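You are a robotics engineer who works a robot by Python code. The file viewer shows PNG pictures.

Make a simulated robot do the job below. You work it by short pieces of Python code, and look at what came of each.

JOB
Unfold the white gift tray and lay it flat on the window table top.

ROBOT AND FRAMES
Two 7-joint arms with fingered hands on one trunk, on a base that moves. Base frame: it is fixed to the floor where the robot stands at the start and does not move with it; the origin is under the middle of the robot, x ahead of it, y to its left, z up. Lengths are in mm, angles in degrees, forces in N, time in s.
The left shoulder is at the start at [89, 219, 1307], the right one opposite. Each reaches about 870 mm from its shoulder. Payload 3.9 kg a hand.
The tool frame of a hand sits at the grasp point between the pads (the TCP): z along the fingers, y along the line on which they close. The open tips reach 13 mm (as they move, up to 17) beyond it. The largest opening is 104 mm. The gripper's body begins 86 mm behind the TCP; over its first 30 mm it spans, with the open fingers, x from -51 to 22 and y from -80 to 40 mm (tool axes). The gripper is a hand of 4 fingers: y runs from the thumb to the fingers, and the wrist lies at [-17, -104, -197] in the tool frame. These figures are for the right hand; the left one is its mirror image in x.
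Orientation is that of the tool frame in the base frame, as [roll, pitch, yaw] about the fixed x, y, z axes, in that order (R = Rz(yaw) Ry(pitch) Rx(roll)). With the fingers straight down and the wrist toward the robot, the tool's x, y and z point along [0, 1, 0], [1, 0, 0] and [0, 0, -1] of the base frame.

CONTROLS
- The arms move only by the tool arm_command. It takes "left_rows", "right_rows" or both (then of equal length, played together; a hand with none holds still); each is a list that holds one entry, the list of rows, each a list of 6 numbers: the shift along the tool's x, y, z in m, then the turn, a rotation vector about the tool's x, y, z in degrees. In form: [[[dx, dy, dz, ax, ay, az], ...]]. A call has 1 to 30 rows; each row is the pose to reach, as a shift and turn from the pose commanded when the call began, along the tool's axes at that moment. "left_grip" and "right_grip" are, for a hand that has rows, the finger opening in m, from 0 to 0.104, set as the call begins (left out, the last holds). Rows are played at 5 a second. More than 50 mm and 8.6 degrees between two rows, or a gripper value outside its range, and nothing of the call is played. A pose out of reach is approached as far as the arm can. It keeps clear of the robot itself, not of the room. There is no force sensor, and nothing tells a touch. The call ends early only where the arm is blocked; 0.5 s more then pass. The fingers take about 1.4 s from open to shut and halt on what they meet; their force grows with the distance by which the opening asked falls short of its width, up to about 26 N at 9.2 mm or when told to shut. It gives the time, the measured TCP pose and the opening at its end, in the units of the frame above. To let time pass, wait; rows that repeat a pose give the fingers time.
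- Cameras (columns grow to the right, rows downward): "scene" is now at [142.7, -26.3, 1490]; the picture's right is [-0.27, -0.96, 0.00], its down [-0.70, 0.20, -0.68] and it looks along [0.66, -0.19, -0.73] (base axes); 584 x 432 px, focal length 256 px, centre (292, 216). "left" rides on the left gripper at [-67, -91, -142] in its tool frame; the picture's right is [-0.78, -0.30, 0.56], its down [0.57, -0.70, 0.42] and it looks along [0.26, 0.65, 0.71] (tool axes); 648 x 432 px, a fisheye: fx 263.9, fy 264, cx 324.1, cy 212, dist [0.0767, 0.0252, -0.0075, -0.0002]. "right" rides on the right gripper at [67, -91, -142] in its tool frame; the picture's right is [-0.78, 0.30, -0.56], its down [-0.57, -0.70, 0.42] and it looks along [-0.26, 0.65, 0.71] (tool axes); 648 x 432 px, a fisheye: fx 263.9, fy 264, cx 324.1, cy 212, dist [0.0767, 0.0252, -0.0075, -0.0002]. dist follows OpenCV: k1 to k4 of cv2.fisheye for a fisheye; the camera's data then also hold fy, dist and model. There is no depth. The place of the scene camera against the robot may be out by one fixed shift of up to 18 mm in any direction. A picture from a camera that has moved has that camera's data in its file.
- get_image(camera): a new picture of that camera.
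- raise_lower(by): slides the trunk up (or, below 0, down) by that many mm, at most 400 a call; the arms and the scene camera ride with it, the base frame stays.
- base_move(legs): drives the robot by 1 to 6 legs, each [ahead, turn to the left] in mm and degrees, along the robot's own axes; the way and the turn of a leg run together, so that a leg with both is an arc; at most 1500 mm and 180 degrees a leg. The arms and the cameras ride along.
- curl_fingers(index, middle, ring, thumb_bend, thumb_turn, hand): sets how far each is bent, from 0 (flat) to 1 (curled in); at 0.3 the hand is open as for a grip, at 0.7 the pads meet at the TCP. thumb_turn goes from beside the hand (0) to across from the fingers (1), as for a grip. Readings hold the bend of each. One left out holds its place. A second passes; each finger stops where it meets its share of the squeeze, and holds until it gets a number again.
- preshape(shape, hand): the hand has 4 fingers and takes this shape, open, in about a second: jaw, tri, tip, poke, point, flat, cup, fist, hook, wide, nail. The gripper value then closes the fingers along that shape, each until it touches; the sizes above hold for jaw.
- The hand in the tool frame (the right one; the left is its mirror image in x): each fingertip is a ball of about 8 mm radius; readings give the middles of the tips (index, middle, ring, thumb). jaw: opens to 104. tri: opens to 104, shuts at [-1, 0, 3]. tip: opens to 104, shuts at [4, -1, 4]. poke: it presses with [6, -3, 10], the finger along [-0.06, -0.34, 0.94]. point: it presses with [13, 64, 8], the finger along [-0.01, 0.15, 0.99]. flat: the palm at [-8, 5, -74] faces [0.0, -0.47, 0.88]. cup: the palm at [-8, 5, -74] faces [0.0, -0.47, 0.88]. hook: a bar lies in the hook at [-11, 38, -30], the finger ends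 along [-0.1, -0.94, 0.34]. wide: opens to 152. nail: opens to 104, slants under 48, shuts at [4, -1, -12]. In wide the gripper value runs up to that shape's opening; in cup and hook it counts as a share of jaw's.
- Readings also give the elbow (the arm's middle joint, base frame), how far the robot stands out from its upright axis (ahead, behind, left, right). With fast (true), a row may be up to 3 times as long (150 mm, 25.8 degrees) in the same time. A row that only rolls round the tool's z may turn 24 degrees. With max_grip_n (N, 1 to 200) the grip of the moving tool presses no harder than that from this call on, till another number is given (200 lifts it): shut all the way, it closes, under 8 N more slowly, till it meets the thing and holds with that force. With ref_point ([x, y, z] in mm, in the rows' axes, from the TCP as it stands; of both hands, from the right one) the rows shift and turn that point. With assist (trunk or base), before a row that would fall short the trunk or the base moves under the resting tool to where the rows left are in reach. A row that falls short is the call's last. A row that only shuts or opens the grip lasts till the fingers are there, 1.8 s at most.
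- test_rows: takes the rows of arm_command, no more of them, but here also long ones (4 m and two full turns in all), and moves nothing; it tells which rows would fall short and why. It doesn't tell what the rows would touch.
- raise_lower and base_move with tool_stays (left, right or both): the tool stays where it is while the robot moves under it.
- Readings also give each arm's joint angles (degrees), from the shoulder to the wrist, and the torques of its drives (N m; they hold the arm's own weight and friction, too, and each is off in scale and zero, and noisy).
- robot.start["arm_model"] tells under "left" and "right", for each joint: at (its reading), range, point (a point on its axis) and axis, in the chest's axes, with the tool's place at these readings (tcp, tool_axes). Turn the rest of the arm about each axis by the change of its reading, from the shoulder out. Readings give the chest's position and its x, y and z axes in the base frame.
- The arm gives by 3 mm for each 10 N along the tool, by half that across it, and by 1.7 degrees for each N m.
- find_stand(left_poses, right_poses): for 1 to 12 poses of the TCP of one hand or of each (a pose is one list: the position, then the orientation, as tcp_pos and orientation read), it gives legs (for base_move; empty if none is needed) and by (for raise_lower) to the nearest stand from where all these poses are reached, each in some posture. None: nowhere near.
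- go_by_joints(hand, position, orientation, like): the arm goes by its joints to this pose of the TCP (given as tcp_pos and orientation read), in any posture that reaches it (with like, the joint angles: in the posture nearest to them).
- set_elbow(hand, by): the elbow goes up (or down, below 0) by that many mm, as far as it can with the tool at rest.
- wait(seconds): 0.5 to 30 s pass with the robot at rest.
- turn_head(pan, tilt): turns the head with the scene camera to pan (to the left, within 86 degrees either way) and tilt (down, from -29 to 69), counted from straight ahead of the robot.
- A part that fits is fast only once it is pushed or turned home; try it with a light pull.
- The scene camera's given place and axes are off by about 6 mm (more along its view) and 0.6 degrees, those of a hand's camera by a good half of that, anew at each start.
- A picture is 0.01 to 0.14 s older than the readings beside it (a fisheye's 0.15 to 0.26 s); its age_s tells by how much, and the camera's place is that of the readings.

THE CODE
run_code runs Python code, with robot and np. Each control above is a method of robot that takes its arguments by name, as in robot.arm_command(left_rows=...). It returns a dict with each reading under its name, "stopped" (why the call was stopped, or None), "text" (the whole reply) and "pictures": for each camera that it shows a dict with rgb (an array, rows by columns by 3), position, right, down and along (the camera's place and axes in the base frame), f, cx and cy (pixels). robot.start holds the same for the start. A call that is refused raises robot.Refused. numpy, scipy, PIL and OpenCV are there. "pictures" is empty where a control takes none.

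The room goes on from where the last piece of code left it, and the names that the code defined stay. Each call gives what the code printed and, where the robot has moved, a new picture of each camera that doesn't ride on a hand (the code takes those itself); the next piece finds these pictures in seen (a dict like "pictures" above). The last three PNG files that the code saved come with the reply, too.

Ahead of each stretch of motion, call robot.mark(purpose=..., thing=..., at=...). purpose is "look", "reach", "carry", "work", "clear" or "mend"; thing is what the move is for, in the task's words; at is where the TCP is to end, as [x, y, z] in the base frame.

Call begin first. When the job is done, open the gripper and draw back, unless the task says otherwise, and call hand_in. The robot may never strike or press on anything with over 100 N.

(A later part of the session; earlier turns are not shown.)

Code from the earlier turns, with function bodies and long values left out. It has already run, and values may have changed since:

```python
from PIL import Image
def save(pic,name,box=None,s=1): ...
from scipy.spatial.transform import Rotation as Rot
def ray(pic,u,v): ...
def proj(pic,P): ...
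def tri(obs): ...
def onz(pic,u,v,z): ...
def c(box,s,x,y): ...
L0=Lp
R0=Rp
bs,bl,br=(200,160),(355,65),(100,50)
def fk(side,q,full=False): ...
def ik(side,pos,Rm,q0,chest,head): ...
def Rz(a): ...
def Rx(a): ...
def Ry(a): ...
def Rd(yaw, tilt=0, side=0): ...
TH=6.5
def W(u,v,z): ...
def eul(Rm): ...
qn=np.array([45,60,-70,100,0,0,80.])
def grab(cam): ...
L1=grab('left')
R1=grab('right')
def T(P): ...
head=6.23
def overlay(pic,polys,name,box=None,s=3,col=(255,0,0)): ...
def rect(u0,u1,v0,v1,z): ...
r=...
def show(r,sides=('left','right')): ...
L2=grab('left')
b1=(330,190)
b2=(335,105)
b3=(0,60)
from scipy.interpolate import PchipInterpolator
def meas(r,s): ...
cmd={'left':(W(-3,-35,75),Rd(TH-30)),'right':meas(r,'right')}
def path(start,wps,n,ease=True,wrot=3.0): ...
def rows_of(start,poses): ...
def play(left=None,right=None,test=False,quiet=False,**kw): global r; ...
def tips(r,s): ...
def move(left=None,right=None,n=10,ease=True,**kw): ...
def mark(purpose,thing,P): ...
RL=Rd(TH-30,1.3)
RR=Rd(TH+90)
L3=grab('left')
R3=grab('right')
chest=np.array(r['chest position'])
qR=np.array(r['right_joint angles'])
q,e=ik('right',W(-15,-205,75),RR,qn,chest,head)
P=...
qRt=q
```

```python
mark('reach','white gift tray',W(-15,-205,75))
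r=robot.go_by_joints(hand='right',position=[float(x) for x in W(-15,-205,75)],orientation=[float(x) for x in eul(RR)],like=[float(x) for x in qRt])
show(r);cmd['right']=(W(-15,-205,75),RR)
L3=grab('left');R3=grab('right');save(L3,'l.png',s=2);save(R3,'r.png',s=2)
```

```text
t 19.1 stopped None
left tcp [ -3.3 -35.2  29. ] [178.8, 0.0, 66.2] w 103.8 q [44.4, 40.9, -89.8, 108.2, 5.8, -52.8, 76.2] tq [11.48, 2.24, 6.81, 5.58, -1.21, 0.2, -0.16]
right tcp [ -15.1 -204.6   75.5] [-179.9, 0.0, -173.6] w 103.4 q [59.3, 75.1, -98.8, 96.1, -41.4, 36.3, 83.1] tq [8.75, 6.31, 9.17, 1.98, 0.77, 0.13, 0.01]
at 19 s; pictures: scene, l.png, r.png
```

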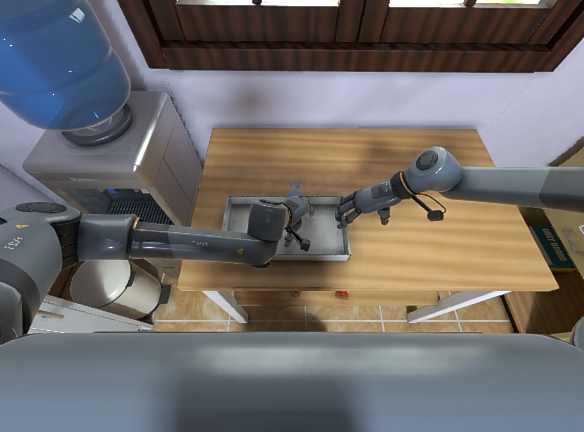

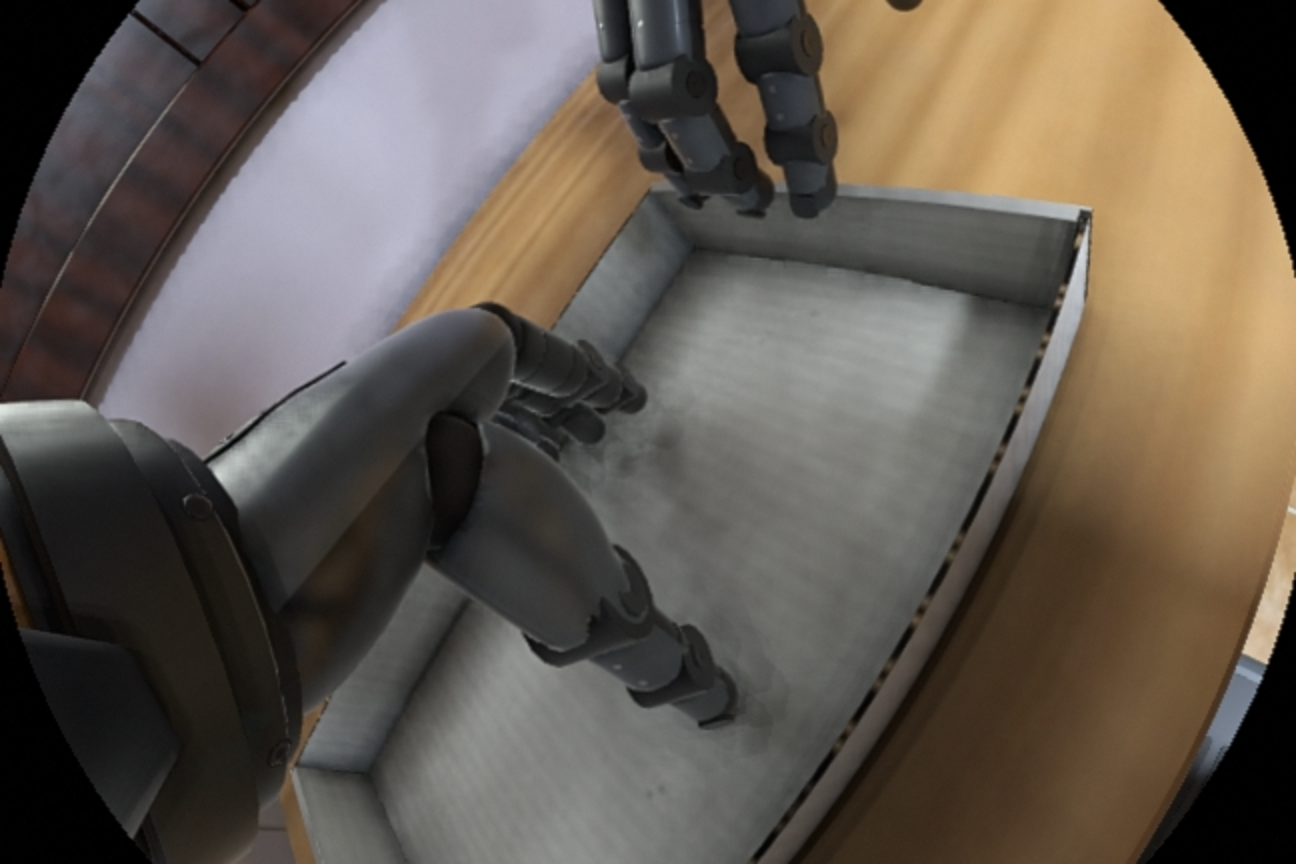

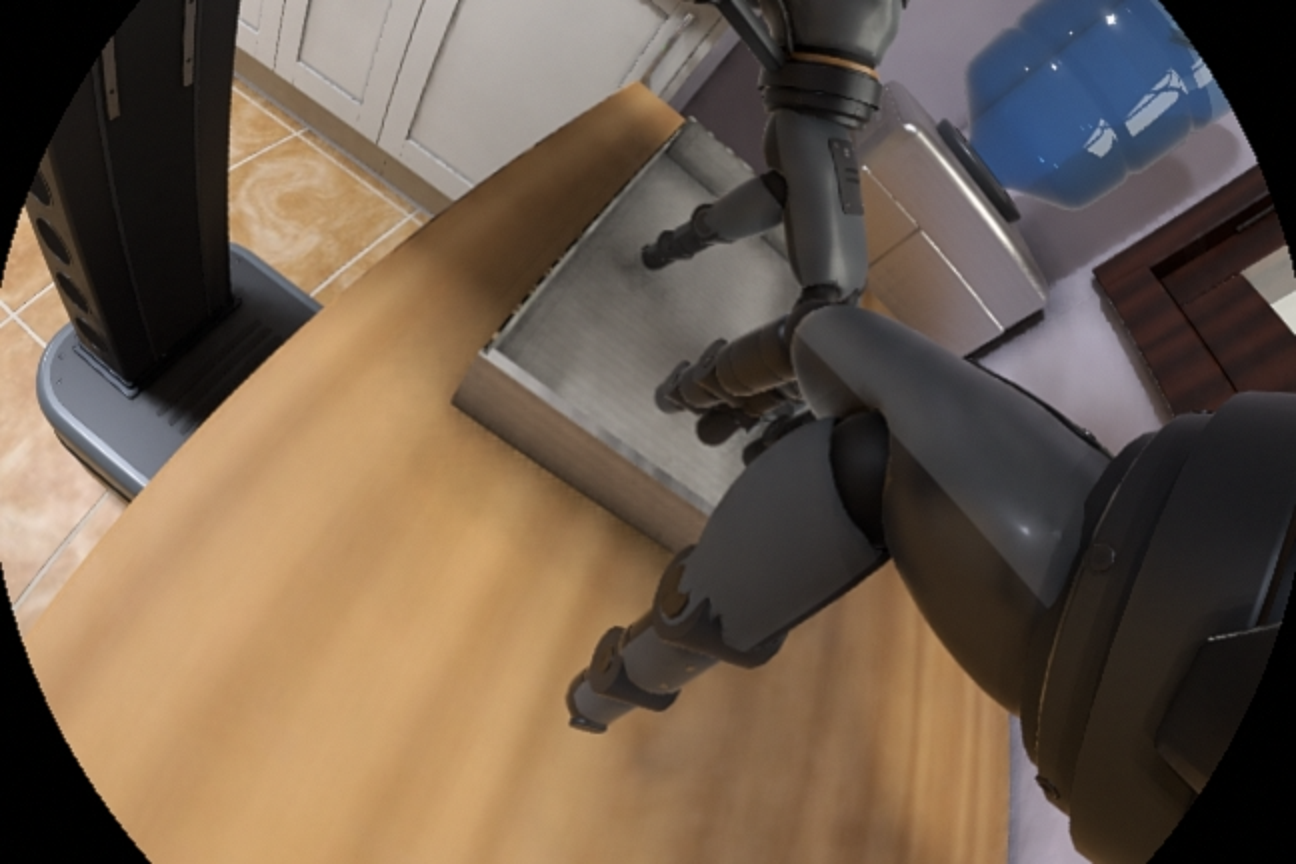

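```python
def tips(r,s):
    p_,R_=meas(r,s); return np.array([T(p_+R_@np.array(t)) for t in r[s+'_fingertips']])
def play(left=None,right=None,test=False,quiet=False,**kw):
    global r
    a={}
    if left is not None: a['left_rows']=[rows_of(cmd['left'],left)]
    if right is not None: a['right_rows']=[rows_of(cmd['right'],right)]
    tx=robot.test_rows(**a)['text']
    if test: print(tx);return
    if 'would fall short' in tx: raise RuntimeError(tx)
    r=robot.arm_command(**a,**kw)
    for s,ps in (('left',left),('right',right)):
        if ps is not None: cmd[s]=ps[-1] if r['stopped'] is None else meas(r,s)
    if not quiet: rep()
    if r['stopped'] is not None: print('STOPPED',r['stopped'])
    return r
def rep():
    for s in ('left','right'):
        ps=cmd[s]
        print(s,'cmd',T(ps[0]),'err',Rz(-TH)@(meas(r,s)[0]-ps[0]),'rot',Rz(-TH)@np.degrees(Rot.from_matrix(meas(r,s)[1]@ps[1].T).as_rotvec()),'w',r[s+'_width'],r[s+'_bend'],'\n   q',r[s+'_joint angles'],'tq',r[s+'_joint torques'],'\n   tips',np.round(tips(r,s),1).tolist())
mark('reach','white gift tray',W(-15,-210,28))
move(left=[(W(-3,-35,11),RL)],right=[(W(-15,-210,28),RR)],n=7)
L4=grab('left');R4=grab('right');save(L4,'l.png',(300,40,570,220),5);save(R4,'r.png',(190,110,410,330),5)
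```

```text
left cmd [ -3. -35.  11.] err [1.7 0.  8.5] rot [-0.3 -0.9 -0. ] w 103.3 [0.3, 0.31, 0.3, 0.28, 0.98] 
   q [42.9, 39.8, -89.6, 105.8, 3.2, -51.4, 76.8] tq [4.92, 2.67, 0.28, 1.52, 1.12, 0.07, -0.3] 
   tips [[43.7, -75.5, 19.2], [55.1, -54.4, 17.8], [68.5, -34.6, 22.3], [-53.9, -4.1, 15.8]]
right cmd [ -15. -210.   28.] err [-1.5  1.6  2. ] rot [-0.  -0.1 -0.2] w 103.5 [0.29, 0.3, 0.3, 0.3, 0.98] 
   q [53.7, 70.1, -97.8, 89.8, -39.2, 34.8, 77.4] tq [8.27, 7.3, 6.51, 0.69, 0.2, 0.14, -0.04] 
   tips [[-28.1, -147.8, 28.1], [-5.2, -148.7, 25.4], [18.4, -148.8, 30.1], [-16.8, -267.9, 29.3]]
at 21 s; pictures: scene, l.png, r.png
```

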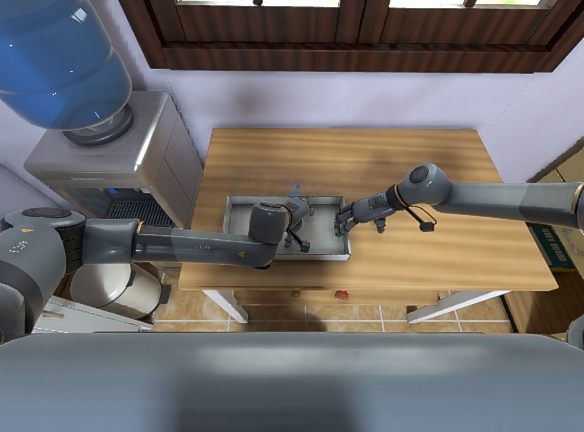

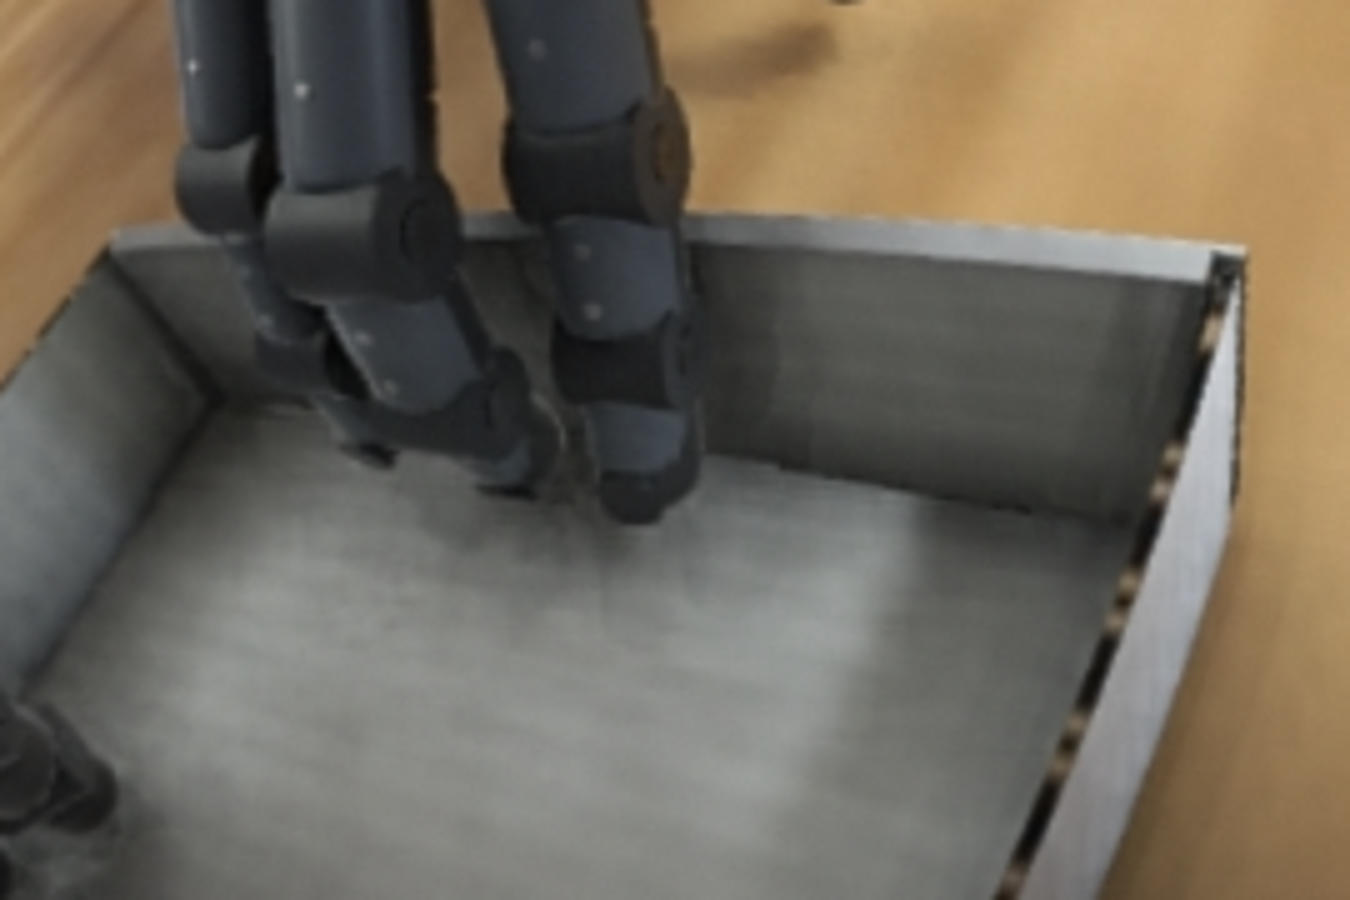

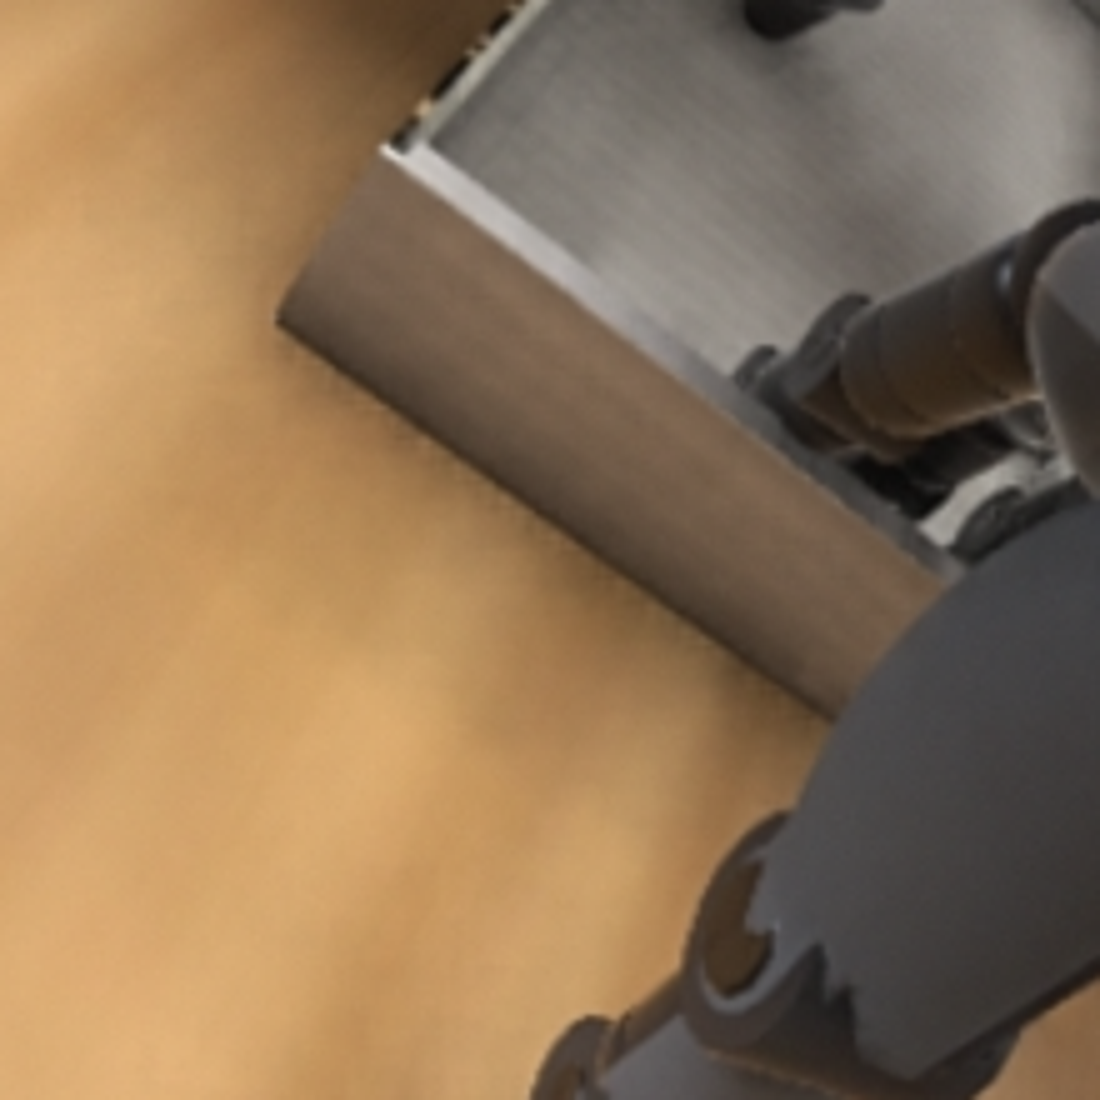

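```python
def ballpoly(pic,Pc,rad=8):
    d=Pc-pic['position'];d/=np.linalg.norm(d);a=np.cross(d,[0,0,1]);a/=np.linalg.norm(a);b=np.cross(d,a)
    return [Pc+rad*(np.cos(t)*a+np.sin(t)*b) for t in np.linspace(0,2*np.pi,17)]
bl4=(300,40);br4=(190,110)
P={'nearRtop':[(L4,*c(bl4,5,1246,247)),(R4,*c(br4,5,379,148)),(L2,*c(b2,6,1246,303))],
'nearRtop_in':[(L4,*c(bl4,5,1207,283)),(R4,*c(br4,5,424,139)),(L2,*c(b2,6,1204,338))],
'nearRbot':[(R4,*c(br4,5,275,320)),(R1,*c(b3,4,312,882)),(L4,*c(bl4,5,1238,497))],
'farRtop':[(L4,*c(bl4,5,115,229)),(R1,*c(b3,4,628,466)),(L2,*c(b2,6,84,104))]}
for k,o in P.items():
    a,e=tri(o);print(k,T(a),e,'first2',T(tri(o[:2])[0]))
pol=[ballpoly(L4,W(*t)) for t in tips(r,'right')[:3]]+[ballpoly(L4,W(*t)) for t in tips(r,'left')[:1]]
overlay(L4,pol+[rect(-97,89,-171.5,-164.5,48),[W(-95,-164.5,5),W(87,-164.5,5)]],'l.png',(300,40,570,220),5)
im=np.asarray(L4['rgb']).astype(float)[100:160,320:540];im=np.clip((im-20)*2.2,0,255).astype(np.uint8)
Image.fromarray(im).resize((1320,360),Image.BICUBIC).save('l2.png')
```

```text
nearRtop [ -97.9 -168.5   49.9] [0.7 0.9 0.4] first2 [ -97.8 -168.8   50. ]
nearRtop_in [ -94.7 -162.3   50.2] [1.1 1.5 0.4] first2 [ -94.5 -162.4   50.3]
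nearRbot [ -96.9 -171.1    8.9] [1.8 1.7 1.3] first2 [ -96.2 -174.9   15.9]
farRtop [  88.5 -170.6   48. ] [1.7 0.4 2. ] first2 [  88.1 -171.4   49.6]
at 21 s; pictures: l.png, l2.png
```

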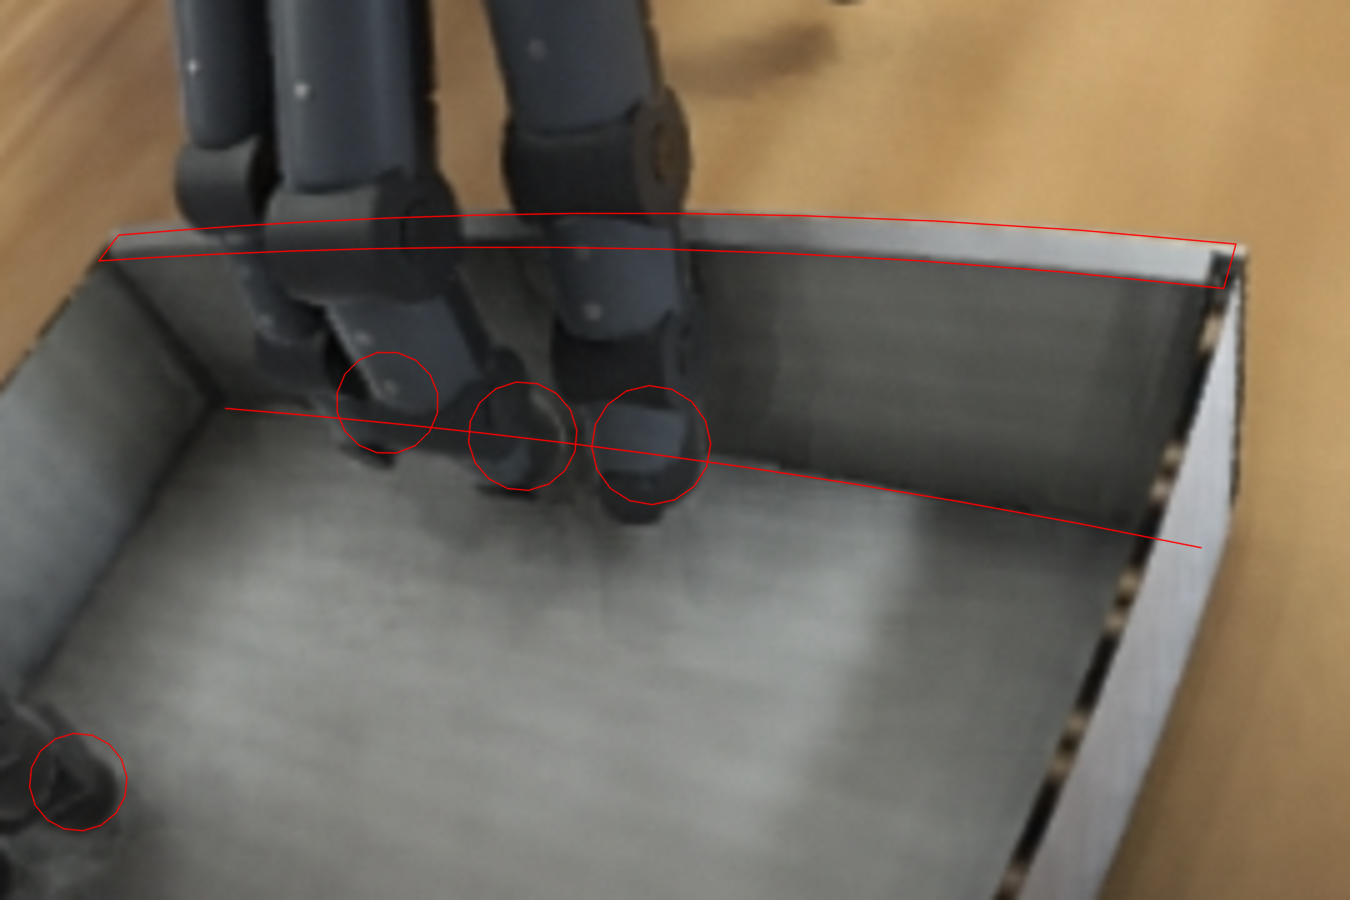

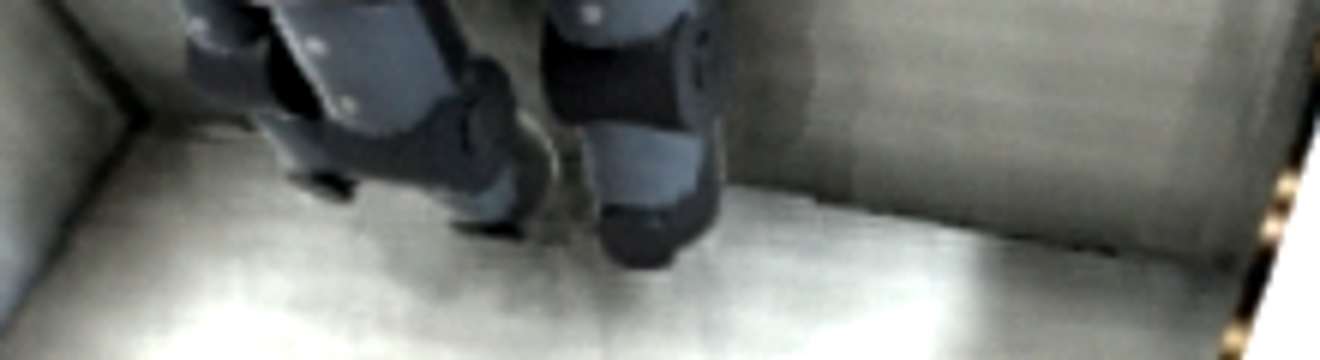

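```python
def look(n=1):
    global Lc,Rc
    Lc=grab('left');Rc=grab('right');save(Lc,'l.png',(300,40,570,220),5);save(Rc,'r.png',(170,90,430,330),4)
mark('work','white gift tray',W(-15,-220,36))
move(right=[(W(-15,-220,28),RR)],n=4)
La=grab('left');save(La,'la.png',(300,40,570,220),5)
move(right=[(W(-15,-220,36),RR)],n=5)
look()
```

```text
left cmd [ -3. -35.  11.] err [ 0.  -2.4  8.3] rot [-0.2 -0.3 -0.1] w 96.1 [0.3, 0.28, 0.3, 0.36, 0.97] 
   q [43.3, 39.6, -89.7, 105.9, 4.2, -51.6, 76.4] tq [5.4, 5.4, 0.62, -0.45, 0.99, -0.84, -0.41] 
   tips [[42.0, -78.0, 18.6], [57.5, -59.2, 16.9], [66.8, -37.2, 21.5], [-54.7, -8.1, 16.3]]
right cmd [ -15. -220.   28.] err [-1.3  4.4  2.8] rot [-0.1 -0.1 -0.2] w 103.9 [0.28, 0.3, 0.3, 0.3, 0.98] 
   q [53.4, 70.7, -97.6, 89.5, -38.8, 35.5, 76.7] tq [8.15, 10.27, 5.27, -2.93, -0.28, -0.02, -0.21] 
   tips [[-29.6, -153.1, 28.5], [-5.0, -156.0, 26.1], [18.6, -156.1, 30.8], [-16.6, -275.1, 30.2]]
left cmd [ -3. -35.  11.] err [ 1.6 -3.8  8.8] rot [-0.3 -0.3  0.1] w 94.7 [0.3, 0.29, 0.3, 0.39, 0.97] 
   q [43.2, 39.4, -89.6, 105.8, 4.1, -51.8, 76.7] tq [4.65, 5.33, 0.28, -0.75, 0.92, -1.18, -0.62] 
   tips [[43.7, -79.2, 19.1], [56.9, -59.2, 18.3], [68.4, -38.3, 21.9], [-53.2, -9.7, 16.8]]
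right cmd [ -15. -220.   36.] err [-1.3  4.3  0. ] rot [-0.3 -0.2 -0.3] w 100.3 [0.35, 0.3, 0.3, 0.3, 0.98] 
   q [54.2, 71.6, -97.8, 90.6, -39.6, 35.5, 77.7] tq [9.43, 10.13, 7.38, -2.75, 0.16, 0.09, -0.13] 
   tips [[-28.0, -162.9, 32.6], [-4.9, -156.1, 31.1], [18.7, -156.2, 35.8], [-16.7, -275.2, 35.6]]
at 25 s; pictures: scene, la.png, l.png, r.png
```

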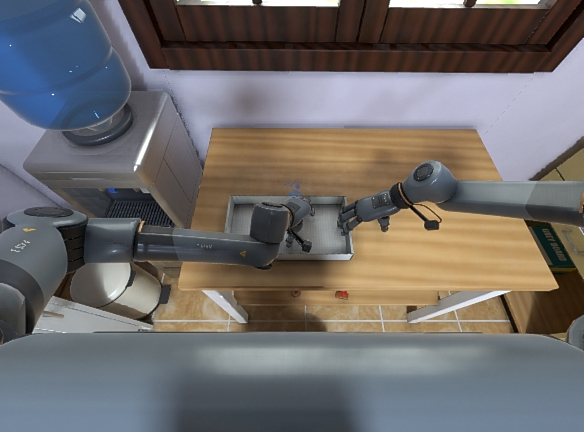

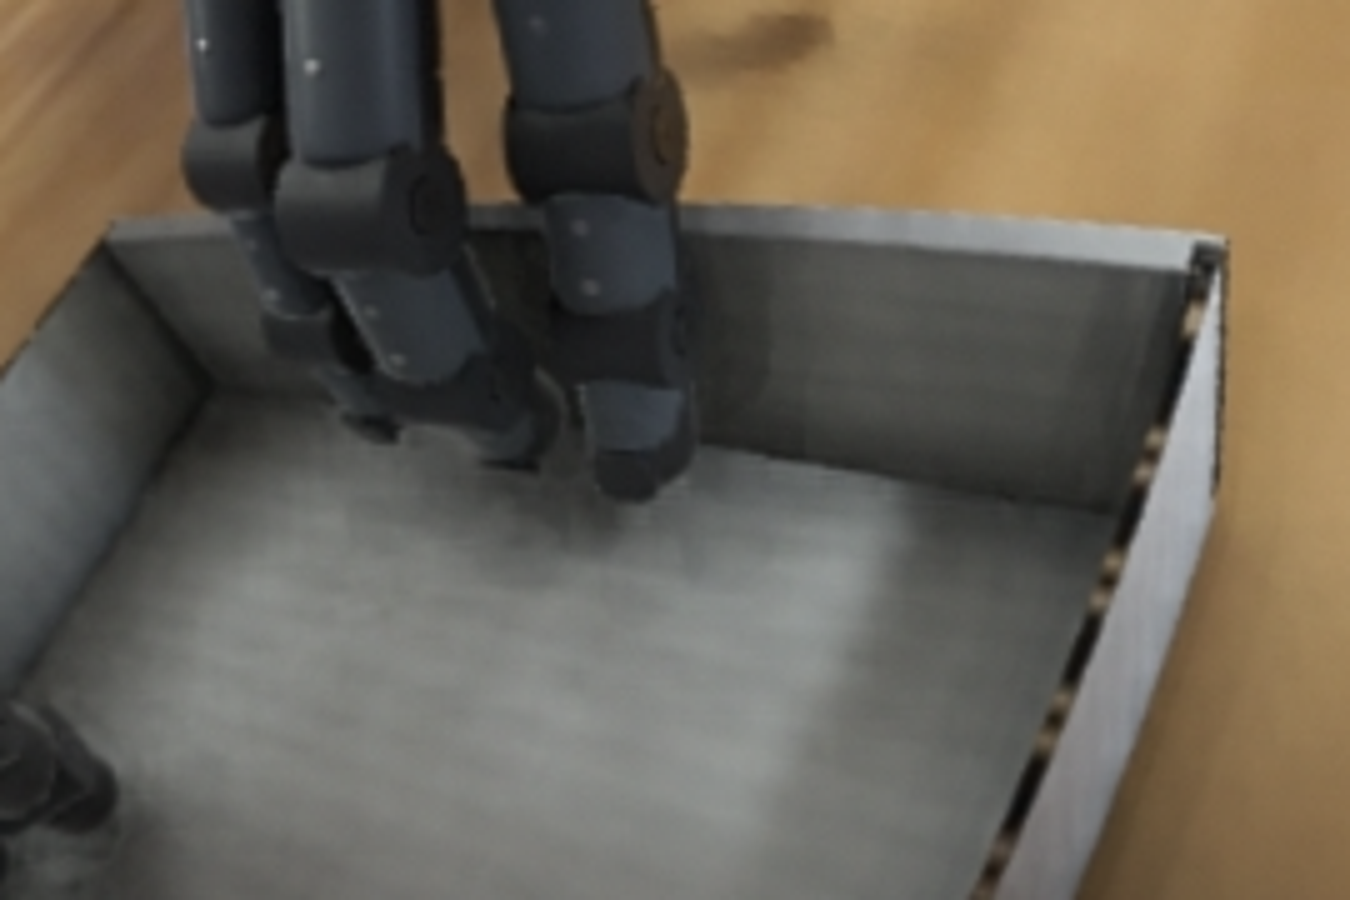

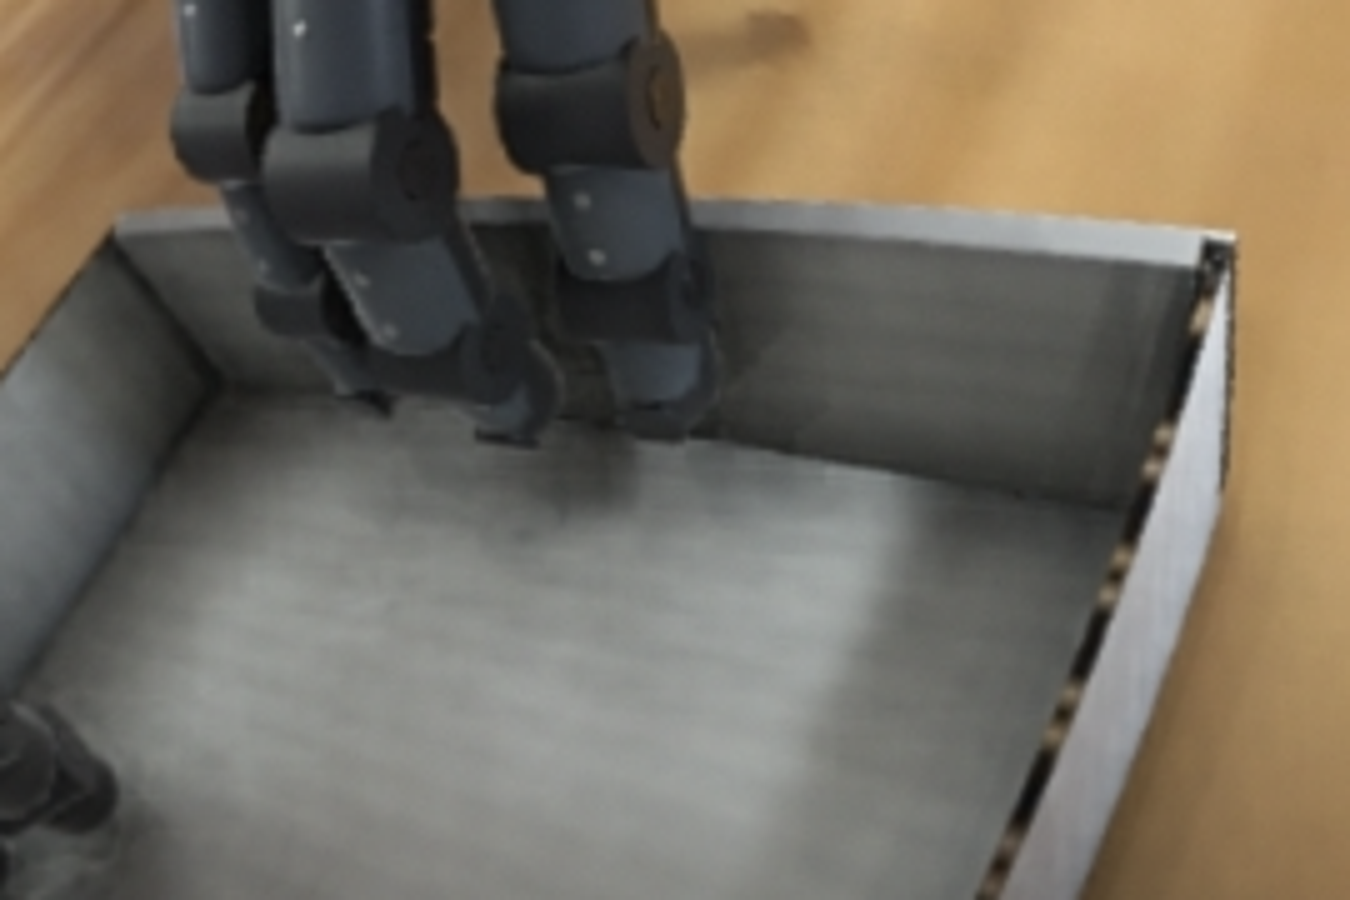

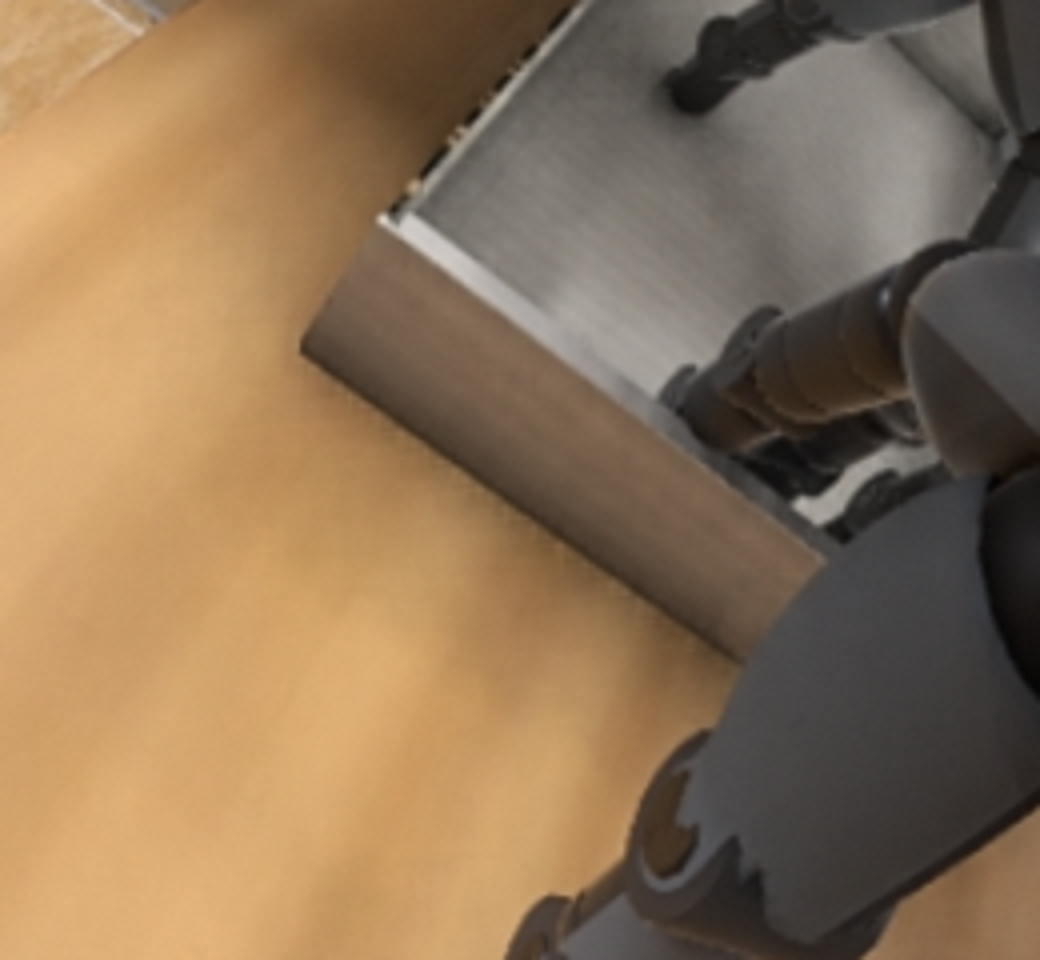

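```python
for nm,pic,pts_ in (('L4',L4,[(1246,247),(1207,283),(115,229)]),('La',La,[(1228,237),(1189,272),(113,220)]),('Lc',Lc,[(1238,232),(1199,266),(120,213)])):
    print(nm,[T(onz(pic,*c(bl4,5,*xy),812+49)) for xy in pts_])
print(T(onz(R4,*c(br4,5,379,148),861)),T(onz(Rc,*c((170,90),4,377,216),861)),T(onz(R4,*c(br4,5,275,320),817)),T(onz(Rc,*c((170,90),4,300,348),817)))
print(r['left_fingertips'],r['right_fingertips'])
r=robot.get_image(camera='scene') if False else r
pol=[ballpoly(Lc,W(*t)) for t in tips(r,'right')[:3]]
overlay(Lc,pol,'l.png',(340,40,480,150),9)
save(Rc,'r.png',(300,150,420,250),10)
```

```text
L4 [array([ -98.4, -170. ,   49. ]), array([ -95.5, -163.9,   49. ]), array([  89.5, -172.1,   49. ])]
La [array([ -97.6, -175. ,   49. ]), array([ -94.7, -168.9,   49. ]), array([  88.6, -177.3,   49. ])]
Lc [array([ -96.9, -175.5,   49. ]), array([ -93.9, -169.6,   49. ]), array([  88.2, -177.1,   49. ])]
[ -97.1 -167.5   49. ] [ -96.7 -171.6   49. ] [ -96.4 -165.9    5. ] [ -95.5 -170.4    5. ]
[[-12.6, 59.2, 2.5], [11.4, 60.6, 3.3], [35.2, 60.3, -0.4], [-0.6, -59.5, 1.2]] [[12.0, 52.8, 3.1], [-11.1, 59.7, 4.6], [-34.7, 59.7, 0.0], [0.1, -59.5, 0.7]]
at 25 s; pictures: l.png, r.png
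```

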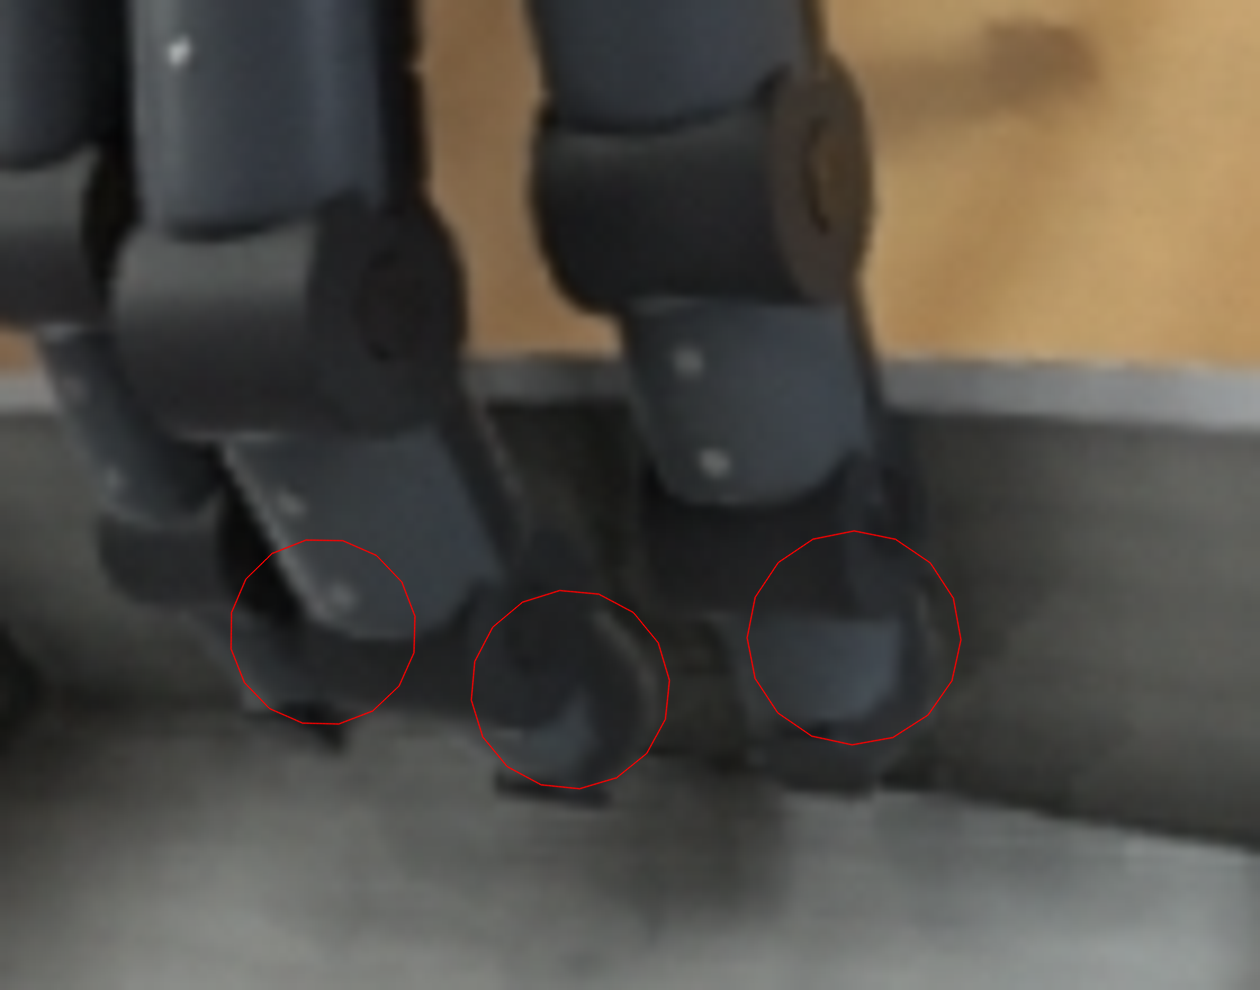

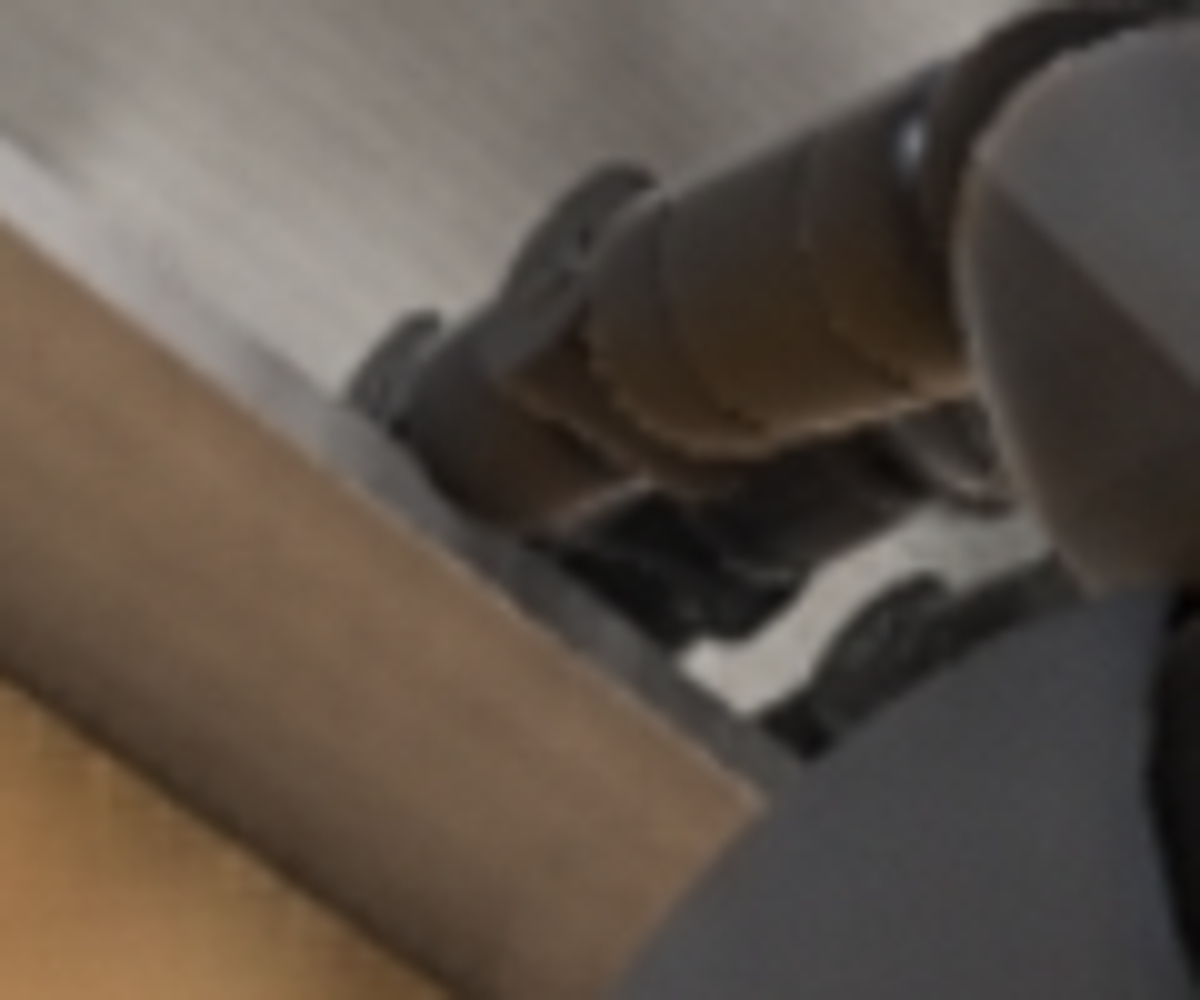

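```python
pR,RRm=meas(r,'right')
def tool(P,s='right'):
    a,b=meas(r,s);return b.T@(P-a)
for nm,a,b in (('pip',(820,170),(585,235)),('dip',(885,530),(385,375))):
    Pp,e=tri([(Lc,*c((340,40),9,*a)),(Rc,*c((300,150),10,*b))]);print(nm,T(Pp),tool(Pp),e)
# joints in the open jaw, from the start picture of the right camera, on the plane x=12..21 of the tool
p0,R0m=meas(robot.start,'right')
def onplane(pic,u,v,p0,Rm,x):
    o,d=ray(pic,u,v);o=Rm.T@(o-p0);d=Rm.T@d;return o+d*(x-o[0])/d[0]
save(R0,'r.png',(270,130,450,380),5)
save(Lc,'l.png',(300,0,560,150),5)
```

```text
pip [ -36.  -165.9   73.6] [ 19.8  49.6 -37.9] [2.2 2.2]
dip [ -34.9 -160.    47.5] [ 18.8  55.6 -11.8] [1.7 1.7]
at 25 s; pictures: r.png, l.png
```

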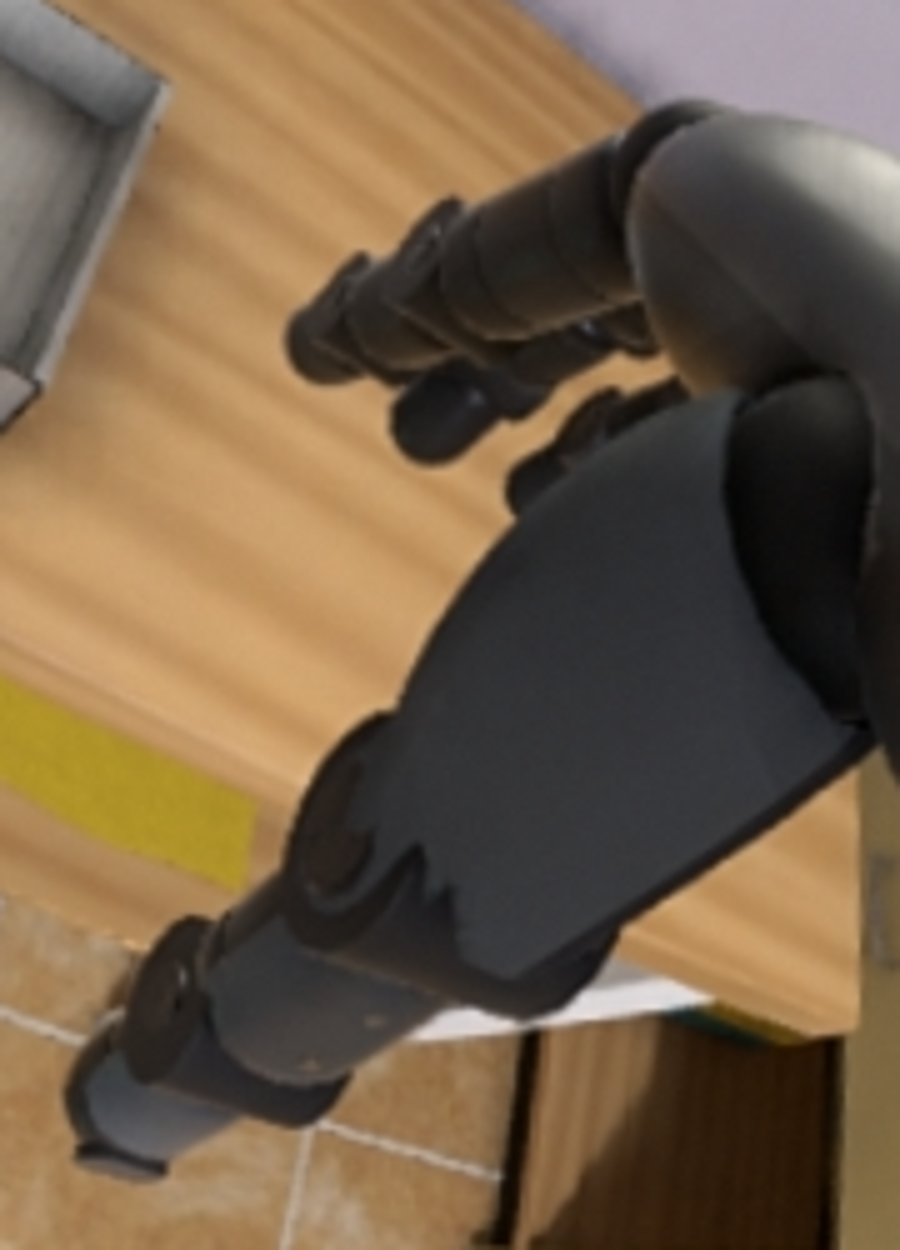

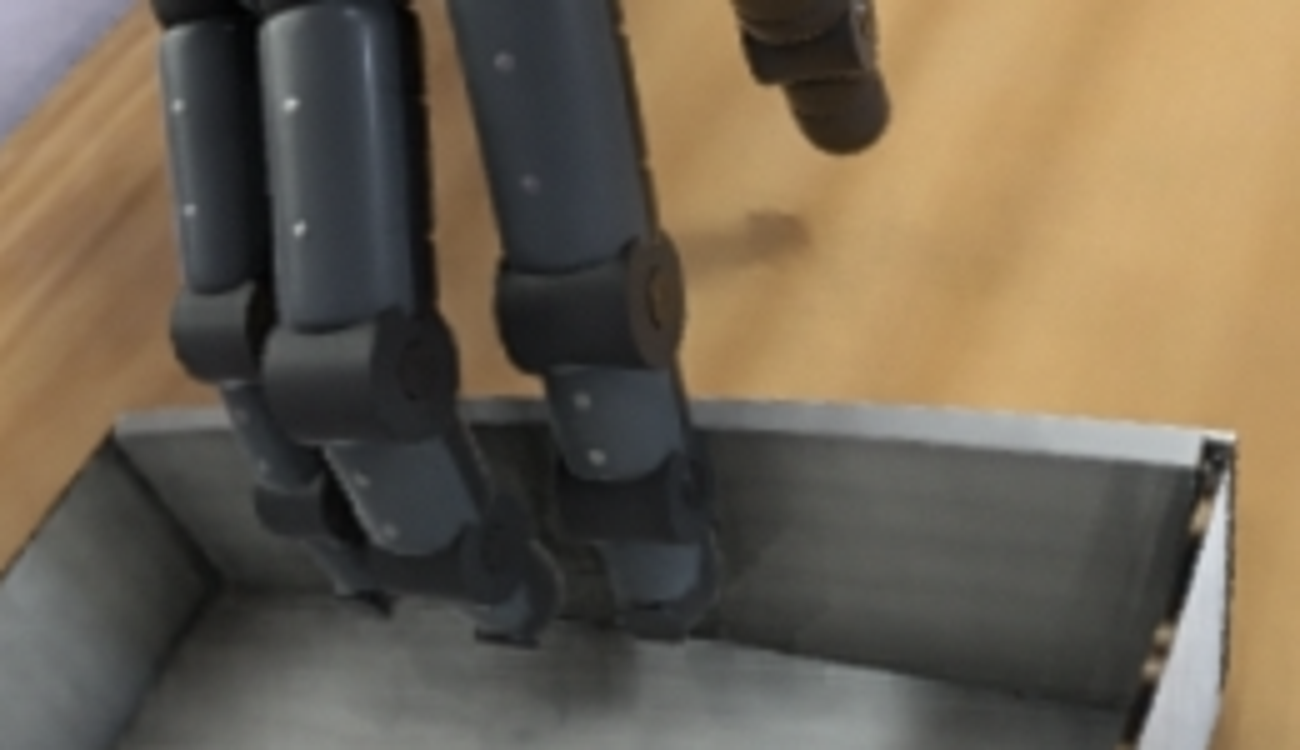

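```python
def jac(side,q):
    p0,R0_=fk(side,q);J=np.zeros((6,7))
    for i in range(7):
        d=np.array(q,float);d[i]+=0.01;a,b=fk(side,d)
        J[:3,i]=(a-p0)/1000/np.radians(0.01);J[3:,i]=Rot.from_matrix(b@R0_.T).as_rotvec()/np.radians(0.01)
    return J
def force(side,q,dt,pt=(0,0,0)):
    J=jac(side,q);R_=fk(side,q)[1];rr=R_@np.array(pt)/1000
    Jp=J[:3]+np.cross(J[3:].T,rr).T
    F,res,_,_=np.linalg.lstsq(Jp.T,np.array(dt),rcond=None);return F,np.sqrt(res)
t0=np.array([8.75,6.31,9.17,1.98,0.77,0.13,0.01])
for q,t in (([53.7,70.1,-97.8,89.8,-39.2,34.8,77.4],[8.27,7.3,6.51,0.69,0.2,0.14,-0.04]),([53.4,70.7,-97.6,89.5,-38.8,35.5,76.7],[8.15,10.27,5.27,-2.93,-0.28,-0.02,-0.21]),([54.2,71.6,-97.8,90.6,-39.6,35.5,77.7],[9.43,10.13,7.38,-2.75,0.16,0.09,-0.13])):
    print('R exerts',*force('right',q,np.array(t)-t0,(12,50,-10)))
t0=np.array([11.48,2.24,6.81,5.58,-1.21,0.2,-0.16])
for q,t in (([42.9,39.8,-89.6,105.8,3.2,-51.4,76.8],[4.92,2.67,0.28,1.52,1.12,0.07,-0.3]),([43.3,39.6,-89.7,105.9,4.2,-51.6,76.4],[5.4,5.4,0.62,-0.45,0.99,-0.84,-0.41]),([43.2,39.4,-89.6,105.8,4.1,-51.8,76.7],[4.65,5.33,0.28,-0.75,0.92,-1.18,-0.62])):
    print('L exerts',*force('left',q,np.array(t)-t0,(0,0,10)))
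```

```text
R exerts [-0.7 -2.6 -2.7] [1.4]
R exerts [ 1.2 -8.3 -4.7] [2.1]
R exerts [ 2.6 -7.5 -1.8] [1.8]
L exerts [  1.   -3.2 -19.8] [0.2]
L exerts [  3.2   0.4 -20. ] [0.3]
L exerts [  3.1   0.2 -21.4] [0.4]
at 25 s; pictures: none, as the robot has not moved
```

```python
mark('reach','white gift tray',W(-10,-171,41))
move(right=[(W(-14,-203,38),RR)],n=2,ease=False,quiet=True)
move(right=[(W(-10,-171,41),RR)],n=5,right_grip=0.034)
look()
print(r['right_fingertips'])
```

```text
left cmd [ -3. -35.  11.] err [ 0.3 -4.4  9.4] rot [-0.3 -0.6  0.1] w 94.5 [0.3, 0.31, 0.3, 0.37, 0.98] 
   q [43.2, 39.5, -89.6, 105.9, 4.0, -51.9, 76.7] tq [4.83, 4.91, 0.1, -0.04, 1.17, -0.76, -0.53] 
   tips [[42.4, -79.8, 20.0], [54.0, -59.5, 18.0], [67.1, -38.9, 22.9], [-54.1, -9.6, 17.6]]
right cmd [ -10. -171.   41.] err [-0.5 -1.1 -1. ] rot [-0.1 -0.2 -0.3] w 33.7 [0.58, 0.57, 0.57, 0.56, 1.0] 
   q [57.9, 66.7, -99.6, 91.1, -42.2, 32.5, 84.6] tq [9.66, 5.5, 8.77, 2.15, 0.65, 0.08, -0.05] 
   tips [[-19.1, -149.0, 35.9], [0.8, -147.1, 36.3], [21.6, -146.8, 39.6], [-11.1, -197.5, 36.9]]
[[8.8, 23.1, 4.0], [-11.1, 25.1, 3.7], [-31.9, 25.5, 0.5], [0.5, -25.4, 3.1]]
at 29 s; pictures: scene, l.png, r.png
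```

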